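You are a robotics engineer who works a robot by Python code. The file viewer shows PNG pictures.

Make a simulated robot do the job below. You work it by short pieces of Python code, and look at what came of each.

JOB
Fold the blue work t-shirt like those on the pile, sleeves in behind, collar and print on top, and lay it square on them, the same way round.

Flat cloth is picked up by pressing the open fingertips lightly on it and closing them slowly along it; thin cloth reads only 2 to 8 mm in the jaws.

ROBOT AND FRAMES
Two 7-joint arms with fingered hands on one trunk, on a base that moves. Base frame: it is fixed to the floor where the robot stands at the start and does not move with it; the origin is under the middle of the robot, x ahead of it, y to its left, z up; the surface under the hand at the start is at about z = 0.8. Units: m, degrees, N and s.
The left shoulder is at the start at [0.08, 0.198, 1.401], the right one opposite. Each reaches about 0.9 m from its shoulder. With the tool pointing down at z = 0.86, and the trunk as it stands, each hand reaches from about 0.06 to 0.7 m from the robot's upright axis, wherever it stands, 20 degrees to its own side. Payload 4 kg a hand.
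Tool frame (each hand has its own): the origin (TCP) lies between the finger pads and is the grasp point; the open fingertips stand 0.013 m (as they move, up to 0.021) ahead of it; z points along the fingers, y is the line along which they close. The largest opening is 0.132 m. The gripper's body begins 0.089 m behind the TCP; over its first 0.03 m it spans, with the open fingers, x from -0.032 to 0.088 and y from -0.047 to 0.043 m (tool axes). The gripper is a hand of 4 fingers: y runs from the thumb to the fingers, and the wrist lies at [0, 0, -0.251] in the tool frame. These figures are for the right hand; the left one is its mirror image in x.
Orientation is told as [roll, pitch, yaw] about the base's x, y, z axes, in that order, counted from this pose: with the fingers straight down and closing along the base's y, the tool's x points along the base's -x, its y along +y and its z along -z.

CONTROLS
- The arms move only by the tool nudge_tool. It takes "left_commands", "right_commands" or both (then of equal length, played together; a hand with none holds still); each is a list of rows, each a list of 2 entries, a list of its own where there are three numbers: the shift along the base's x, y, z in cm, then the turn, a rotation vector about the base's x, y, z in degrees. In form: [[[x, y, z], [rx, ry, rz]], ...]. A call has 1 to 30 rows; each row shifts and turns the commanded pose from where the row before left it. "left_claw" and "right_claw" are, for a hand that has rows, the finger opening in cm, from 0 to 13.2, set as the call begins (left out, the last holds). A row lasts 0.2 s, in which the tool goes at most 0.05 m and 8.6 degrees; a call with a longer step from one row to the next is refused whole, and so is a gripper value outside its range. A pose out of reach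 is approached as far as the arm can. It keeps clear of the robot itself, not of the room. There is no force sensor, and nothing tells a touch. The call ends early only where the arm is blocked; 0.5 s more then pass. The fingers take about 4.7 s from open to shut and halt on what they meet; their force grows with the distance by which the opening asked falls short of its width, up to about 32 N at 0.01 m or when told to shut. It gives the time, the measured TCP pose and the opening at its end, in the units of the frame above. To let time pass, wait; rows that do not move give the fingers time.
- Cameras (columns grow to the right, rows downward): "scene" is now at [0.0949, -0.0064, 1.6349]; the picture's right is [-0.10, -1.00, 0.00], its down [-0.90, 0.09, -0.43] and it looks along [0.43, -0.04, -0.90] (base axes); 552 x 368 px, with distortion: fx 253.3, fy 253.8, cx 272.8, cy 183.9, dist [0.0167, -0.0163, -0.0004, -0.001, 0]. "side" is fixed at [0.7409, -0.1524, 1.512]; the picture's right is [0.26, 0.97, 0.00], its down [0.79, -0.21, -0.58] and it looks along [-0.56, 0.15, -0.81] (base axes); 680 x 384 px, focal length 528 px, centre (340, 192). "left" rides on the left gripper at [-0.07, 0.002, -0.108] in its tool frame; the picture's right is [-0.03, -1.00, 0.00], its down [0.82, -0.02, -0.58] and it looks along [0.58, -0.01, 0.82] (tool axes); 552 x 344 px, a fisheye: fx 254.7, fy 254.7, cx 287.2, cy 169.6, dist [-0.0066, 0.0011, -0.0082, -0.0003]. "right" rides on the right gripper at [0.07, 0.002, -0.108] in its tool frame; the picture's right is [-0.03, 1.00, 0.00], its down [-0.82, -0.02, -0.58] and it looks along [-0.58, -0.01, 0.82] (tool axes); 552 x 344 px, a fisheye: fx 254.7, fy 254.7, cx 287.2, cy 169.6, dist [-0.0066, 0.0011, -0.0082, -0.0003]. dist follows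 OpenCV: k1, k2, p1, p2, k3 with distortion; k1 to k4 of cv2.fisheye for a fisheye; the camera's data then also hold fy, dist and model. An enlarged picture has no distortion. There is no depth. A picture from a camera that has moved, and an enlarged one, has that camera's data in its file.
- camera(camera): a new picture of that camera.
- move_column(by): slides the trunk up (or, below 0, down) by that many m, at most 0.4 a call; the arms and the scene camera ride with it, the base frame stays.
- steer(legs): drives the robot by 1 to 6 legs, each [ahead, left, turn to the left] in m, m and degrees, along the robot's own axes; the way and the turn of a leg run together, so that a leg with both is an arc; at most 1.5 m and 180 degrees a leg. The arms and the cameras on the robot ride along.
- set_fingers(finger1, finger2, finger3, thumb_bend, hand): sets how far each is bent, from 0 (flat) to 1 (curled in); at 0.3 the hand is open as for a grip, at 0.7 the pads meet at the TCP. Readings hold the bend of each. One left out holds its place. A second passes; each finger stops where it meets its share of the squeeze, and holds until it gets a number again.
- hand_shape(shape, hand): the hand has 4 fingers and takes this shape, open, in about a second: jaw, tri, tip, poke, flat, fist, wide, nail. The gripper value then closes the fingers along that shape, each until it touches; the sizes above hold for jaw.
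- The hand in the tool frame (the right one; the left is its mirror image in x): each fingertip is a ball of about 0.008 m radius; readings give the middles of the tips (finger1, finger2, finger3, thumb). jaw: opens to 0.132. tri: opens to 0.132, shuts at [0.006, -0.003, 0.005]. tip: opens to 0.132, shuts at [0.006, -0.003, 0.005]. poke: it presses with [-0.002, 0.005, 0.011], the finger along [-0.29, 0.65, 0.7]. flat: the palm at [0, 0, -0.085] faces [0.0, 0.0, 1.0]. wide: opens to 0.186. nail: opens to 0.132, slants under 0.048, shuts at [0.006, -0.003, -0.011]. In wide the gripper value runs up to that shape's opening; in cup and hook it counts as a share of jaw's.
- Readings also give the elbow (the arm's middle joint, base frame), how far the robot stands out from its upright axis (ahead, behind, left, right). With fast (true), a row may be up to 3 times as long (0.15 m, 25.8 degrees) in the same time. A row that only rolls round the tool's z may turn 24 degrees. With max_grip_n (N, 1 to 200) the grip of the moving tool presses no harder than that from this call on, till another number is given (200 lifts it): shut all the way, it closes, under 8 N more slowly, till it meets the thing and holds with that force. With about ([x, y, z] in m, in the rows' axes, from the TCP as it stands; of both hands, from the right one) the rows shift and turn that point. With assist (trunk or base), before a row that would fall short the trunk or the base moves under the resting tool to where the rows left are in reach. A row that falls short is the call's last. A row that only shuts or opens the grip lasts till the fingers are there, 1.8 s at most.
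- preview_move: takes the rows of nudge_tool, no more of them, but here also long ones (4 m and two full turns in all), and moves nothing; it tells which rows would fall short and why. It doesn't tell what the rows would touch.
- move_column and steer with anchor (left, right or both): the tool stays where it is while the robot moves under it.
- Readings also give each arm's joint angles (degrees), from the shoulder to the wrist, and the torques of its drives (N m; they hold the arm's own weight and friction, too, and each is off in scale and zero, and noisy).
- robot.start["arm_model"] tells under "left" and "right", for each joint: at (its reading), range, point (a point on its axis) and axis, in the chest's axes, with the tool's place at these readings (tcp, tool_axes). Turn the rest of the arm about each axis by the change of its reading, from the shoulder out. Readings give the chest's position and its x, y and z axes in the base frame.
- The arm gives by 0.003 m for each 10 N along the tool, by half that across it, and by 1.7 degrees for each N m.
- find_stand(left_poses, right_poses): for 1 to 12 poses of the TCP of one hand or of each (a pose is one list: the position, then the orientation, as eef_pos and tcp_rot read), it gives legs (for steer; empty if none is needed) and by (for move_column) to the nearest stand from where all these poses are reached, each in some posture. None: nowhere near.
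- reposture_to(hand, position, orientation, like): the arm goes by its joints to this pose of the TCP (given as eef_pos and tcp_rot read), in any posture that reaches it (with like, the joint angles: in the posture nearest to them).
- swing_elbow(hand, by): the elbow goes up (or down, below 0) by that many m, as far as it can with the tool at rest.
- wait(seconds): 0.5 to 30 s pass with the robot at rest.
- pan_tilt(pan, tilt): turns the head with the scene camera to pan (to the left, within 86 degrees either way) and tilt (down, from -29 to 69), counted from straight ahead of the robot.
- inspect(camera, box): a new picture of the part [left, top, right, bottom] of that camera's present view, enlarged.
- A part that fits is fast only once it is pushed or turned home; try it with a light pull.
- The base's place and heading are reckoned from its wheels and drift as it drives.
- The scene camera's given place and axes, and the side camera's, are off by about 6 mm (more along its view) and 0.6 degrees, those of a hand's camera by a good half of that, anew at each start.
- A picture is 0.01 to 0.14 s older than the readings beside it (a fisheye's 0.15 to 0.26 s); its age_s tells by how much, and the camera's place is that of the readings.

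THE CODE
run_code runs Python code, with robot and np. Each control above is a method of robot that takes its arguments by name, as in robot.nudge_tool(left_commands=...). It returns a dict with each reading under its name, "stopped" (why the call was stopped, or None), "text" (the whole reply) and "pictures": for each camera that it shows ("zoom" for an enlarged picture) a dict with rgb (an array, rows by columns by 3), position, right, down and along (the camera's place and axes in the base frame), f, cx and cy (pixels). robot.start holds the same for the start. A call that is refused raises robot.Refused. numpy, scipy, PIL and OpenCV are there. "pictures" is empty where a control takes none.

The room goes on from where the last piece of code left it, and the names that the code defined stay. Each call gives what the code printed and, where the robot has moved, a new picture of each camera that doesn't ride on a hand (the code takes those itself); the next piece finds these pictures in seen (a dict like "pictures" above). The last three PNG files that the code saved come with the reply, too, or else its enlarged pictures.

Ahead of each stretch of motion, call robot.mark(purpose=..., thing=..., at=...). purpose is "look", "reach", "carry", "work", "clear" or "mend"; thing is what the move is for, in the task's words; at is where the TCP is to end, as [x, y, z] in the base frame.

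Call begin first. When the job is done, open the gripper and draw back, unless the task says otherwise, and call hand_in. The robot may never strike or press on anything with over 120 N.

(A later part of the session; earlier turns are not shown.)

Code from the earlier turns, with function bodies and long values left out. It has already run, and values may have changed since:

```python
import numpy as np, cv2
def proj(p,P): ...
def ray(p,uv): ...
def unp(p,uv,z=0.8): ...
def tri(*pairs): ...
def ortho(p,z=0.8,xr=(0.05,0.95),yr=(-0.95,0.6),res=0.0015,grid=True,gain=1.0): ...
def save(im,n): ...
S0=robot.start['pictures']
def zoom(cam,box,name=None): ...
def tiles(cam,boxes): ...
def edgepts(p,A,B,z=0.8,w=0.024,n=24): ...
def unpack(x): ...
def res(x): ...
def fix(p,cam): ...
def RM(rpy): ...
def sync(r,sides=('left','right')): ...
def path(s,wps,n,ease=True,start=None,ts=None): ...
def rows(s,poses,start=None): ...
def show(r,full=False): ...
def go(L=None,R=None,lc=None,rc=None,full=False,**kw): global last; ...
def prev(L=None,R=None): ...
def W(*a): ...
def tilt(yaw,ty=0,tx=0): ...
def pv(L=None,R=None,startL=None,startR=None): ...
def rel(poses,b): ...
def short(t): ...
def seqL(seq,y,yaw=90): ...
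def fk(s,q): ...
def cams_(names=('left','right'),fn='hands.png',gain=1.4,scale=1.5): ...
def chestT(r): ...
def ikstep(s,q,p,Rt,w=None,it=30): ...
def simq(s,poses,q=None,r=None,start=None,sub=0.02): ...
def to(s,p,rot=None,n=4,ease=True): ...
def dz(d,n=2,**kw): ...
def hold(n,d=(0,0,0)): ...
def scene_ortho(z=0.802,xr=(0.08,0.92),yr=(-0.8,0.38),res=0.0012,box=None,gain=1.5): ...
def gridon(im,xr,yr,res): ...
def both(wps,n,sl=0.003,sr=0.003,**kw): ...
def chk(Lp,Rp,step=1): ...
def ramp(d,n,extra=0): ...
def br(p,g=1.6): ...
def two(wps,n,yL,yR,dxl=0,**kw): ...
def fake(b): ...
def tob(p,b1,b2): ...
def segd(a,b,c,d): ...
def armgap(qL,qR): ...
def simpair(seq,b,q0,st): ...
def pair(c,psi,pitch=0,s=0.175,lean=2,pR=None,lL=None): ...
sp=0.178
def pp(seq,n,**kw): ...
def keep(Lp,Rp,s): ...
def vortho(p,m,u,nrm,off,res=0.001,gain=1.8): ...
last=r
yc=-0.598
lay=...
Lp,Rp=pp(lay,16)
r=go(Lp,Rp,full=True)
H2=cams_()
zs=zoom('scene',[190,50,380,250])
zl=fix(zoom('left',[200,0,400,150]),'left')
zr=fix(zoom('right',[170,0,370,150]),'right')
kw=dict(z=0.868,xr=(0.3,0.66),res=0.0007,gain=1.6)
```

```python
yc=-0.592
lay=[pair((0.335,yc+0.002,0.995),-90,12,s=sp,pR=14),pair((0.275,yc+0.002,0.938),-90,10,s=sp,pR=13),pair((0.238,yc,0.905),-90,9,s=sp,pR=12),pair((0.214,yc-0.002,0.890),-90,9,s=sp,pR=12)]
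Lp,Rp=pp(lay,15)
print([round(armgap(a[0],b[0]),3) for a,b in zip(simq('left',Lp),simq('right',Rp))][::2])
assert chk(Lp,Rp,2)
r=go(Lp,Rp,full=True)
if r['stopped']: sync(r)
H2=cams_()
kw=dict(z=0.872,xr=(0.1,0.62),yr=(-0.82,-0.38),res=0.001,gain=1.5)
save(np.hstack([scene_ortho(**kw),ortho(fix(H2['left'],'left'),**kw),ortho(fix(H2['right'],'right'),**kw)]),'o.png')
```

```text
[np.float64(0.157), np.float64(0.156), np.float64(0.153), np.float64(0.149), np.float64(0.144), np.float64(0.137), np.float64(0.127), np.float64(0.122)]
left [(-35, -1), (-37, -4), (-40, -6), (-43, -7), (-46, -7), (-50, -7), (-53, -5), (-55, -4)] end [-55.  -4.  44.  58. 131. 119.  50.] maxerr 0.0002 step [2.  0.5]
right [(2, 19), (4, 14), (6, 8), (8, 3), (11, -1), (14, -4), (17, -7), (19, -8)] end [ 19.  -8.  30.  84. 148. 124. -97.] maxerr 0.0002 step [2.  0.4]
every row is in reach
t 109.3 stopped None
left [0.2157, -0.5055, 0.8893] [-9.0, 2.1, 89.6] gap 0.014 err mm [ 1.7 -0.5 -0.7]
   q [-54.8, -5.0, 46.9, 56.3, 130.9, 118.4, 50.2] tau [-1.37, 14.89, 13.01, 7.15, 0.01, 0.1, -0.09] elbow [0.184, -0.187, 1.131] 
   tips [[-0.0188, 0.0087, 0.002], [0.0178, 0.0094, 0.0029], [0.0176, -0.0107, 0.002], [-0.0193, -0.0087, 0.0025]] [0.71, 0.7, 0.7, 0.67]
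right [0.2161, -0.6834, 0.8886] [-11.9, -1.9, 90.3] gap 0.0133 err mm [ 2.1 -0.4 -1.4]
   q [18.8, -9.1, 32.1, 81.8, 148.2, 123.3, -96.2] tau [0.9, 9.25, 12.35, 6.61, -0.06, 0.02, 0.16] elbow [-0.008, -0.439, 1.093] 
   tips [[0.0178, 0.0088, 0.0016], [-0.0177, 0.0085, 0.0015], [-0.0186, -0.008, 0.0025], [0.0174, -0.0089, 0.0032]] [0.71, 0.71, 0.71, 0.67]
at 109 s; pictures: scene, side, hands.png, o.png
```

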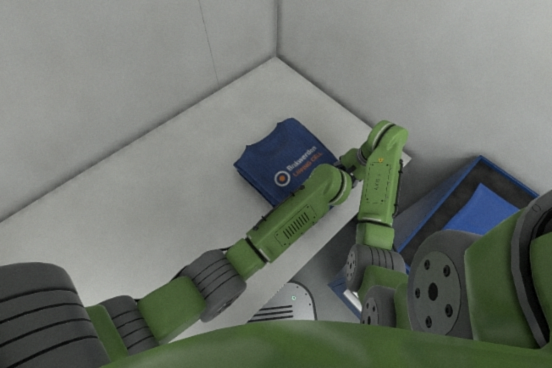

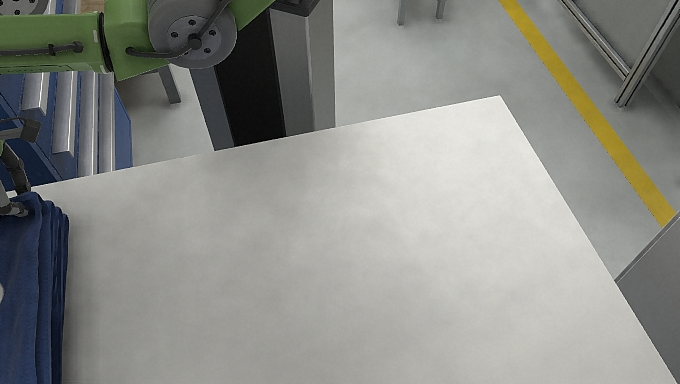

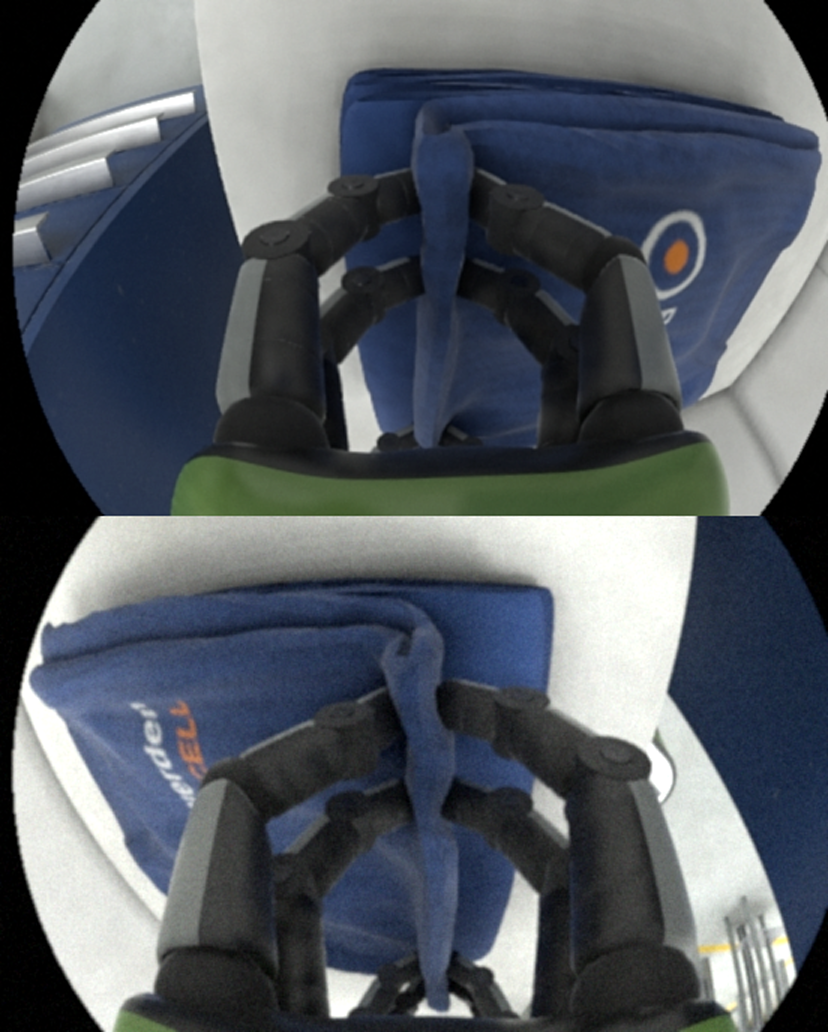

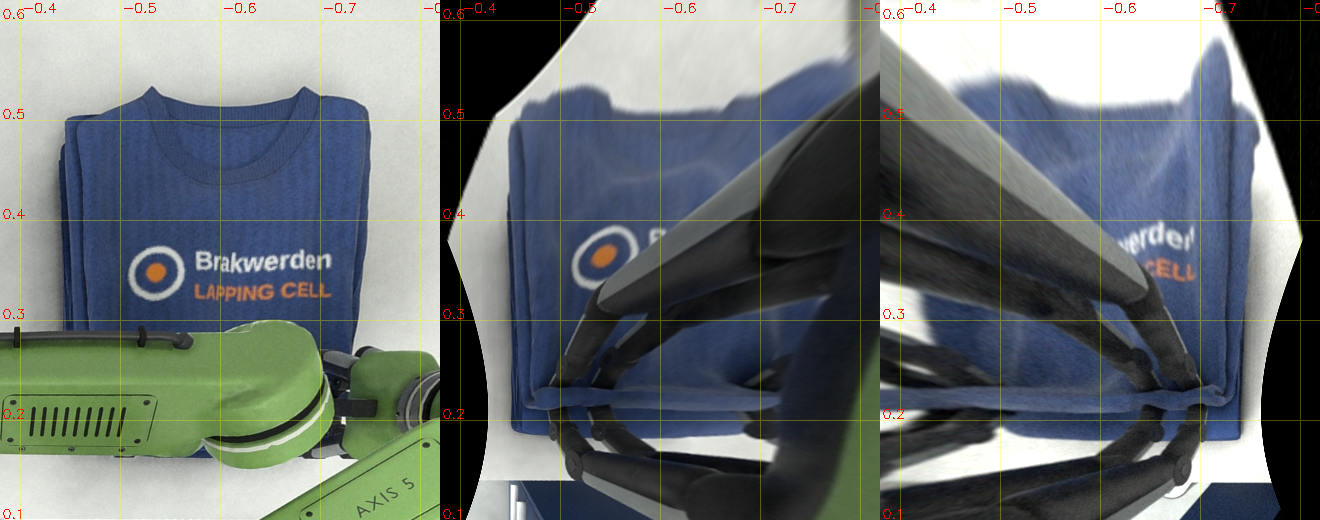

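```python
yc=-0.594
rel_=[pair((0.203,yc,0.889),-90,8,s=sp,pR=11),pair((0.188,yc,0.891),-90,6,s=sp,pR=9),pair((0.178,yc,0.905),-90,3,s=sp,pR=6),pair((0.18,yc,0.965),-90,0,s=sp+0.01,pR=4)]
Lp,Rp=pp(rel_,12,ts=[0,0.17,0.38,0.58,1])
print([round(armgap(a[0],b[0]),3) for a,b in zip(simq('left',Lp),simq('right',Rp))][::2])
assert chk(Lp,Rp,2)
robot.mark(purpose='clear',thing='folded blue work t-shirt on the pile',at=[0.18,-0.688,0.965])
r=go(Lp,Rp,lc=5.5,rc=5.5,full=True)
if r['stopped']: sync(r)
H2=cams_()
z1=zoom('side',[0,160,200,384]); save(br(z1,1.9),'z.png')
```

```text
[np.float64(0.122), np.float64(0.12), np.float64(0.117), np.float64(0.118), np.float64(0.123), np.float64(0.127)]
left [(-55, -5), (-56, -5), (-57, -5), (-56, -6), (-55, -7), (-54, -9)] end [-54.  -9.  59.  58. 129. 135.  40.] maxerr 0.0002 step [1.6 1.6]
right [(19, -10), (20, -10), (21, -12), (20, -13), (20, -14), (20, -15)] end [  19.  -15.   51.   78.  123.  150. -116.] maxerr 0.0002 step [1.6 1.6]
every row is in reach
t 112.2 stopped None
left [0.1821, -0.5006, 0.964] [0.0, 2.1, 90.0] gap 0.0547 err mm [ 2.1 -0.6 -1. ]
   q [-54.0, -9.0, 58.8, 58.8, 129.3, 135.4, 40.2] tau [-0.23, 15.99, 13.75, 6.44, -0.11, 0.14, 0.0] elbow [0.186, -0.189, 1.153] 
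   tips [[-0.018, 0.0349, 0.0049], [0.0185, 0.0339, 0.0049], [0.018, -0.036, 0.0052], [-0.017, -0.0347, 0.0047]] [0.54, 0.54, 0.53, 0.53]
right [0.1818, -0.6884, 0.9634] [-4.2, -2.1, 90.0] gap 0.0547 err mm [ 1.8 -0.4 -1.6]
   q [19.4, -14.6, 51.4, 77.3, 123.7, 149.4, -115.4] tau [1.43, 9.47, 13.58, 6.5, 0.05, 0.07, 0.04] elbow [-0.001, -0.452, 1.124] 
   tips [[0.0182, 0.0357, 0.0048], [-0.0179, 0.0359, 0.0054], [-0.0182, -0.0363, 0.005], [0.0176, -0.0348, 0.0056]] [0.53, 0.53, 0.53, 0.54]
at 112 s; pictures: scene, side, hands.png, z.png
```

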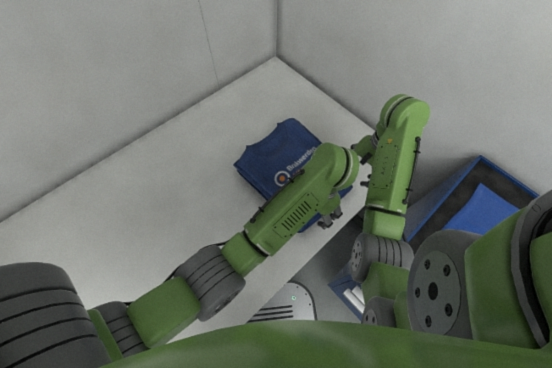

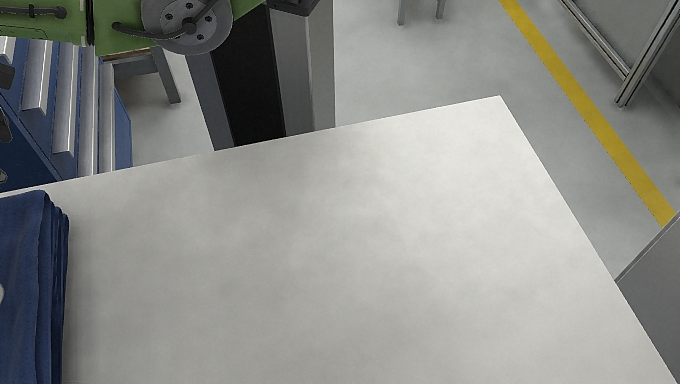

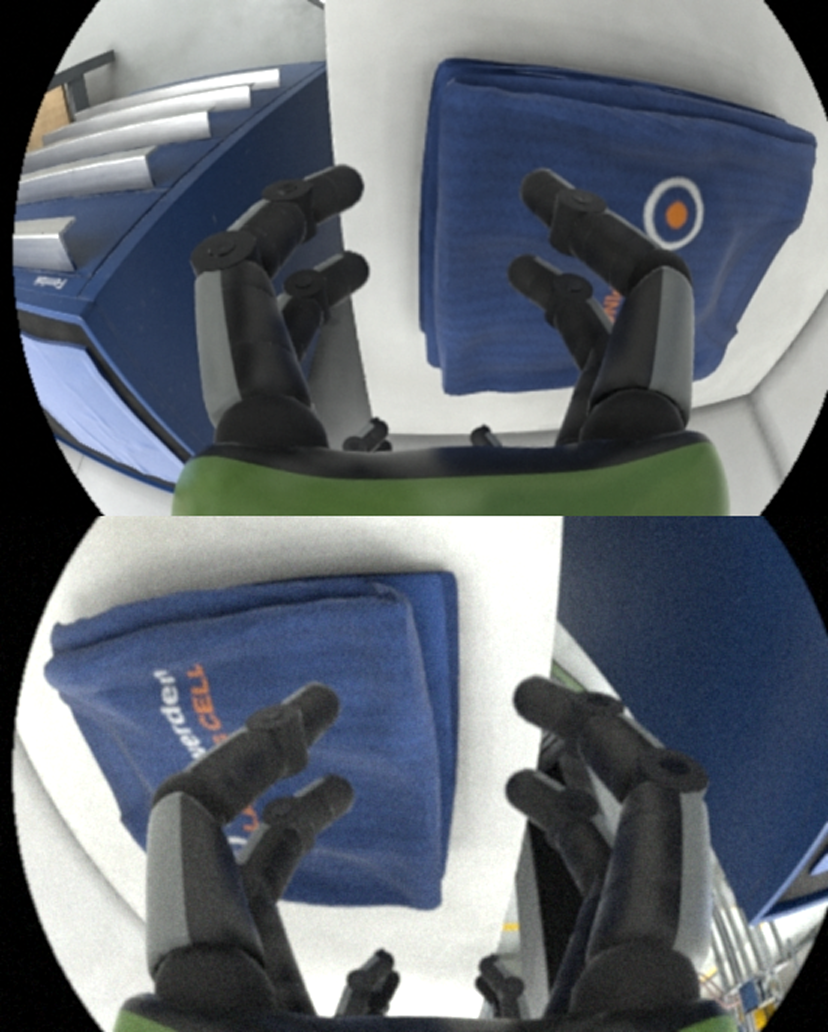

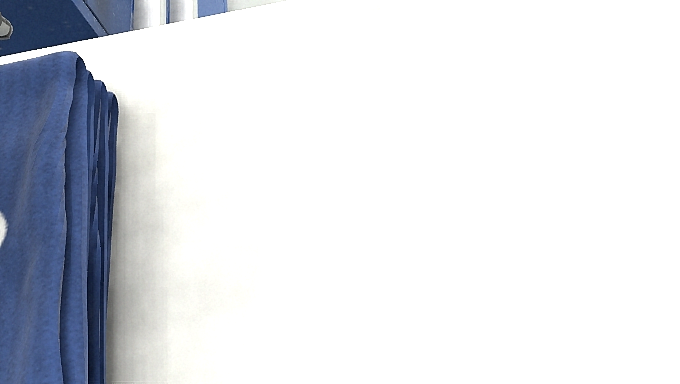

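```python
kw=dict(z=0.875,xr=(0.1,0.62),yr=(-0.82,-0.38),res=0.001,gain=1.5)
save(np.hstack([scene_ortho(**kw),ortho(fix(H2['left'],'left'),**kw),ortho(fix(H2['right'],'right'),**kw)]),'o.png')
pl,pr=fix(H2['left'],'left'),fix(H2['right'],'right')
print('fold corner right',tri((pl,(446/1.5,393/1.5)),(pr,(406/1.5,(597-516)/1.5))))
print('fold corner left',tri((pl,(448/1.5,84/1.5)),(pr,(438/1.5,(907-516)/1.5))))
sc=fix(zoom('scene',[225,105,345,215]),'scene'); save(br(sc,1.9),'a.png')
print('logo',tri((pl,(677/1.5,215/1.5)),(fix(robot.camera(camera='scene')['pictures']['scene'],'scene'),(282.5,178.5))))
```

```text
fold corner right (array([ 0.1995, -0.7274,  0.885 ]), [np.float64(0.002047879142729316), np.float64(0.0020478791427292566)])
fold corner left (array([ 0.1883, -0.4655,  0.8789]), [np.float64(0.00144768873954045), np.float64(0.0014476887395404666)])
logo (array([ 0.337 , -0.526 ,  0.8977]), [np.float64(0.0006767847773268953), np.float64(0.0006767847773265762)])
at 112 s; pictures: o.png, a.png
```

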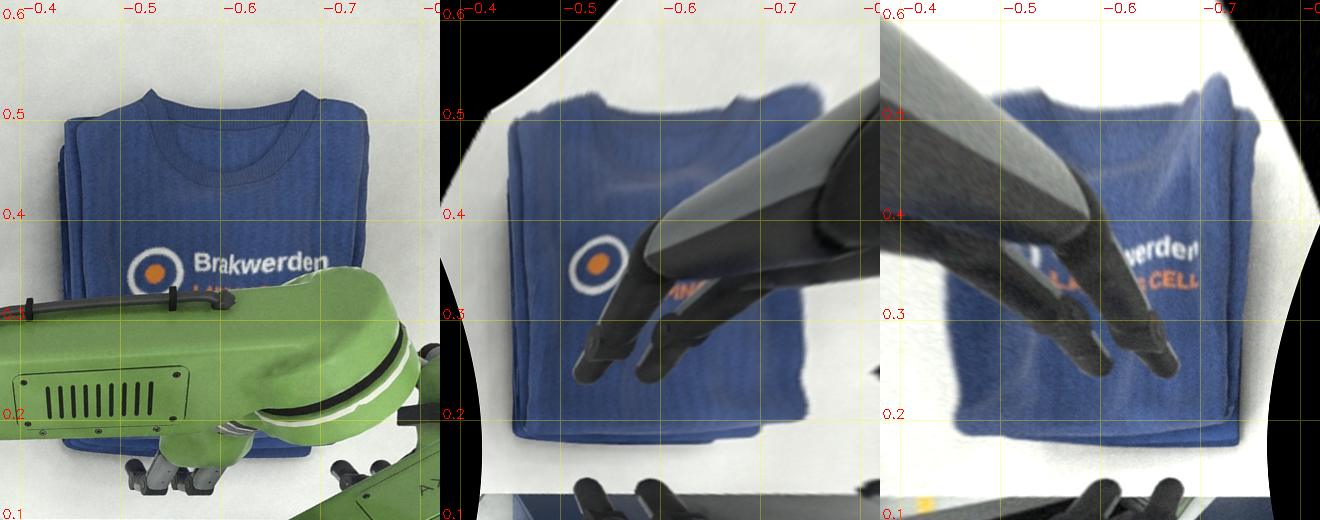

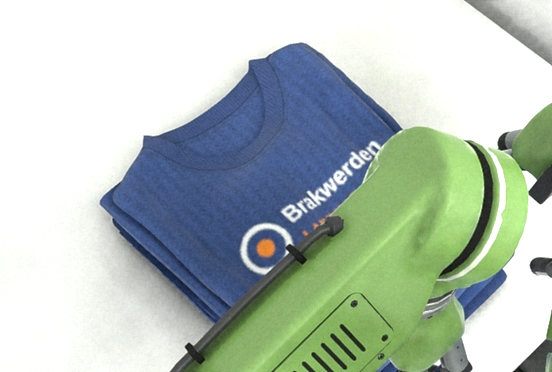

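```python
Lp=path('left',[((0.24,-0.41,1.01),tilt(90)),((0.37,-0.25,1.04),tilt(80))],14)
Rp=path('right',[((0.17,-0.70,1.02),tilt(90,-3)),((0.15,-0.72,1.06),tilt(90,-3))],14)
print([round(armgap(a[0],b[0]),3) for a,b in zip(simq('left',Lp),simq('right',Rp))][::2])
ok=chk(Lp,Rp,2)
if ok:
    robot.mark(purpose='clear',thing='folded blue work t-shirt on the pile',at=[0.37,-0.25,1.04])
    r=go(Lp,Rp,lc=13.2,rc=13.2,full=True)
    if r['stopped']: sync(r)
    H3=cams_()
    sc=fix(zoom('scene',[225,105,365,245]),'scene'); save(br(sc,1.8),'a.png')
    save(scene_ortho(z=0.88,xr=(0.1,0.62),yr=(-0.82,-0.38),res=0.0007,gain=1.5),'o.png')
```

```text
[np.float64(0.133), np.float64(0.167), np.float64(0.215), np.float64(0.268), np.float64(0.323), np.float64(0.369), np.float64(0.375)]
left [(-54, -10), (-51, -19), (-46, -32), (-39, -44), (-30, -55), (-19, -62), (-10, -64)] end [ -9. -64.  95.  83. 117. 151. -27.] maxerr 0.0001 step [2.9 1.4]
right [(19, -15), (19, -16), (20, -18), (20, -19), (21, -20), (23, -21), (24, -21)] end [  24.  -21.   82.   59.  109.  164. -134.] maxerr 0.0002 step [0.9 0.4]
every row is in reach
t 115.8 stopped None
left [0.3723, -0.2505, 1.039] [0.2, 0.0, 79.9] gap 0.1318 err mm [ 2.3 -0.5 -1. ]
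   q [-8.5, -57.4, 87.0, 86.7, 111.5, 157.8, -33.4] tau [-1.08, 4.94, 11.78, 6.57, -0.07, 0.09, 0.04] elbow [0.168, -0.044, 1.188] 
   tips [[-0.0179, 0.0735, 0.0064], [0.0186, 0.0737, 0.0051], [0.0187, -0.0739, 0.005], [-0.0186, -0.0738, 0.0053]] [0.3, 0.3, 0.3, 0.3]
right [0.1523, -0.7203, 1.0587] [-2.9, -0.1, 90.0] gap 0.13 err mm [ 2.3 -0.3 -1.3]
   q [24.3, -19.5, 77.6, 61.7, 107.6, 165.1, -134.9] tau [0.56, 10.49, 14.22, 6.24, 0.11, -0.01, 0.09] elbow [0.002, -0.472, 1.19] 
   tips [[0.0183, 0.0732, 0.0043], [-0.0181, 0.0741, 0.0047], [-0.0183, -0.0741, 0.0053], [0.0183, -0.0734, 0.0053]] [0.3, 0.3, 0.3, 0.31]
at 116 s; pictures: scene, side, hands.png, a.png, o.png
```

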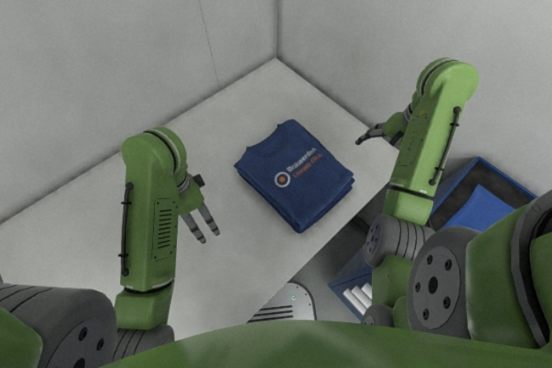

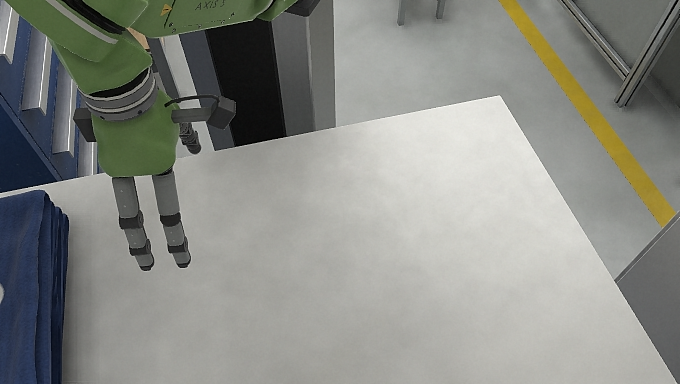

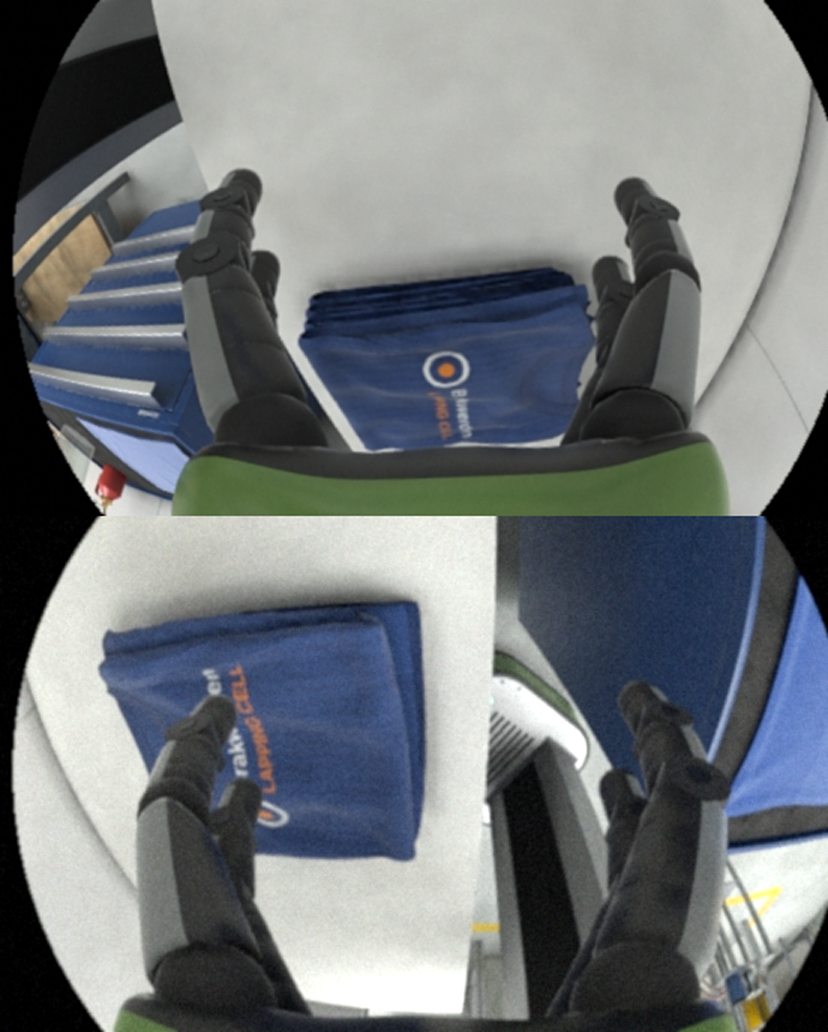

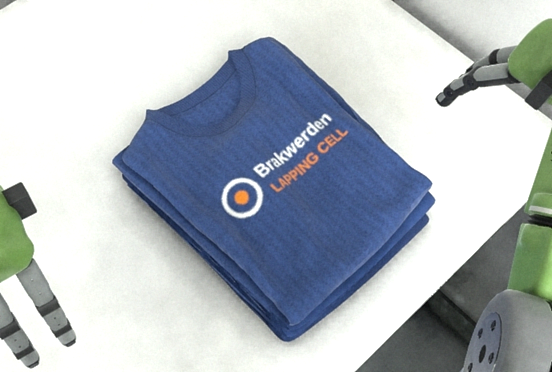

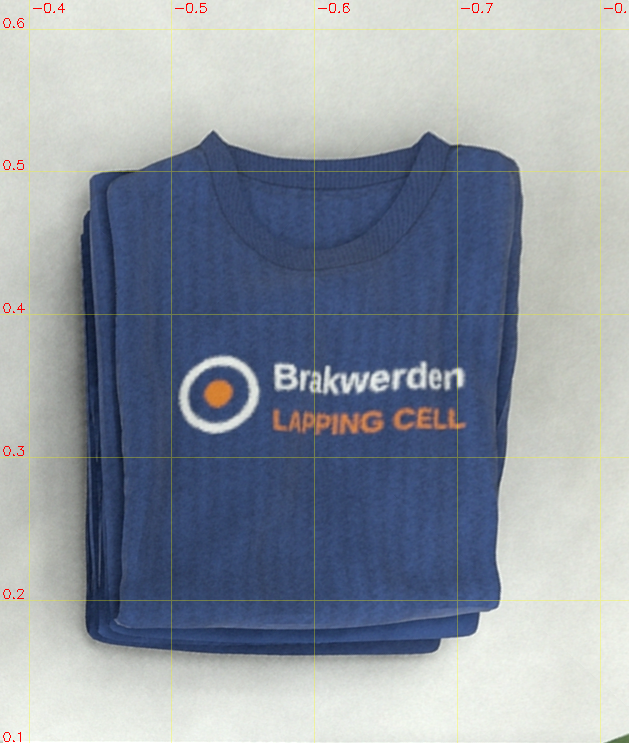

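```python
sc=fix(zoom('scene',[225,105,365,245]),'scene')
sd=robot.camera(camera='side')['pictures']['side']
zl=fix(zoom('left',[190,165,410,310]),'left')
a0=S0['side']['rgb'][170:384,0:130]; a1=sd['rgb'][170:384,0:130]
save(cv2.resize(np.clip(np.hstack([a0,a1])*1.7,0,255).astype(np.uint8),None,fx=3,fy=3,interpolation=cv2.INTER_CUBIC),'side_before_after.png')
save(br(zl,1.7),'b.png'); save(br(sc,1.8),'a.png')
for nme,uv in [('collar L',(147,110)),('collar R',(230,51)),('shoulder L',(122,160)),('shoulder R',(270,38)),('fold L',(290,324)),('fold R',(431,185)),('logo',(242,197))]:
    print(nme,unp(sc,uv,0.882))
print('logo 3d',tri((sc,(242,197)),(fix(H3['left'],'left'),(446/1.5,370/1.5))))
show(last)
```

```text
collar L [ 0.526 -0.528  0.882]
collar R [ 0.5245 -0.6793  0.882 ]
shoulder L [ 0.4877 -0.4541  0.882 ]
shoulder R [ 0.5034 -0.7378  0.882 ]
fold L [ 0.1862 -0.4606  0.882 ]
fold R [ 0.1943 -0.7235  0.882 ]
logo [ 0.3438 -0.5326  0.882 ]
logo 3d (array([ 0.3459, -0.5347,  0.8773]), [np.float64(0.00048794966711169423), np.float64(0.0004879496671118169)])
t 115.8 stopped None
left [0.3723, -0.2505, 1.039] [0.2, 0.0, 79.9] gap 0.1318 err mm [ 2.3 -0.5 -1. ]
right [0.1523, -0.7203, 1.0587] [-2.9, -0.1, 90.0] gap 0.13 err mm [ 2.3 -0.3 -1.3]
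at 116 s; pictures: side_before_after.png, b.png, a.png
```

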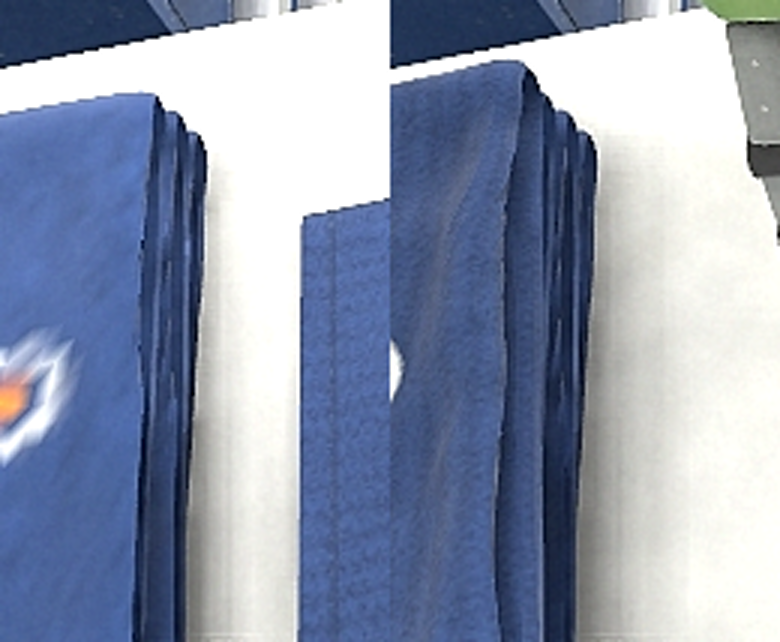

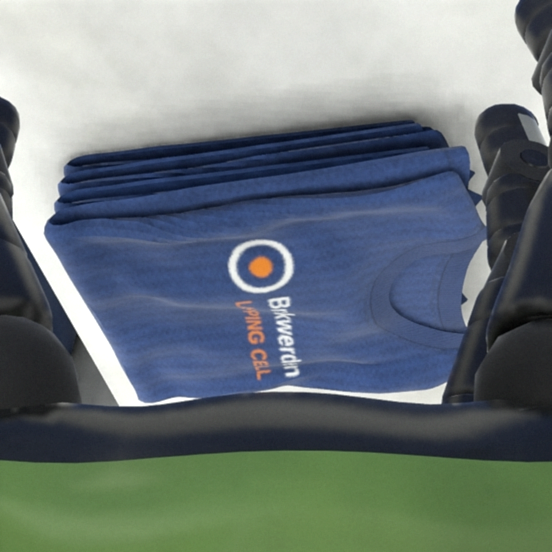

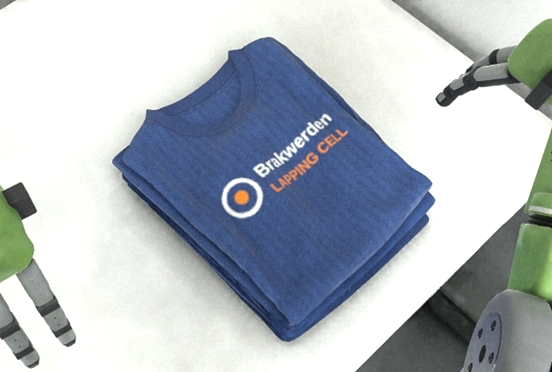

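Request:
hand_in()

```text
Handed in.
```

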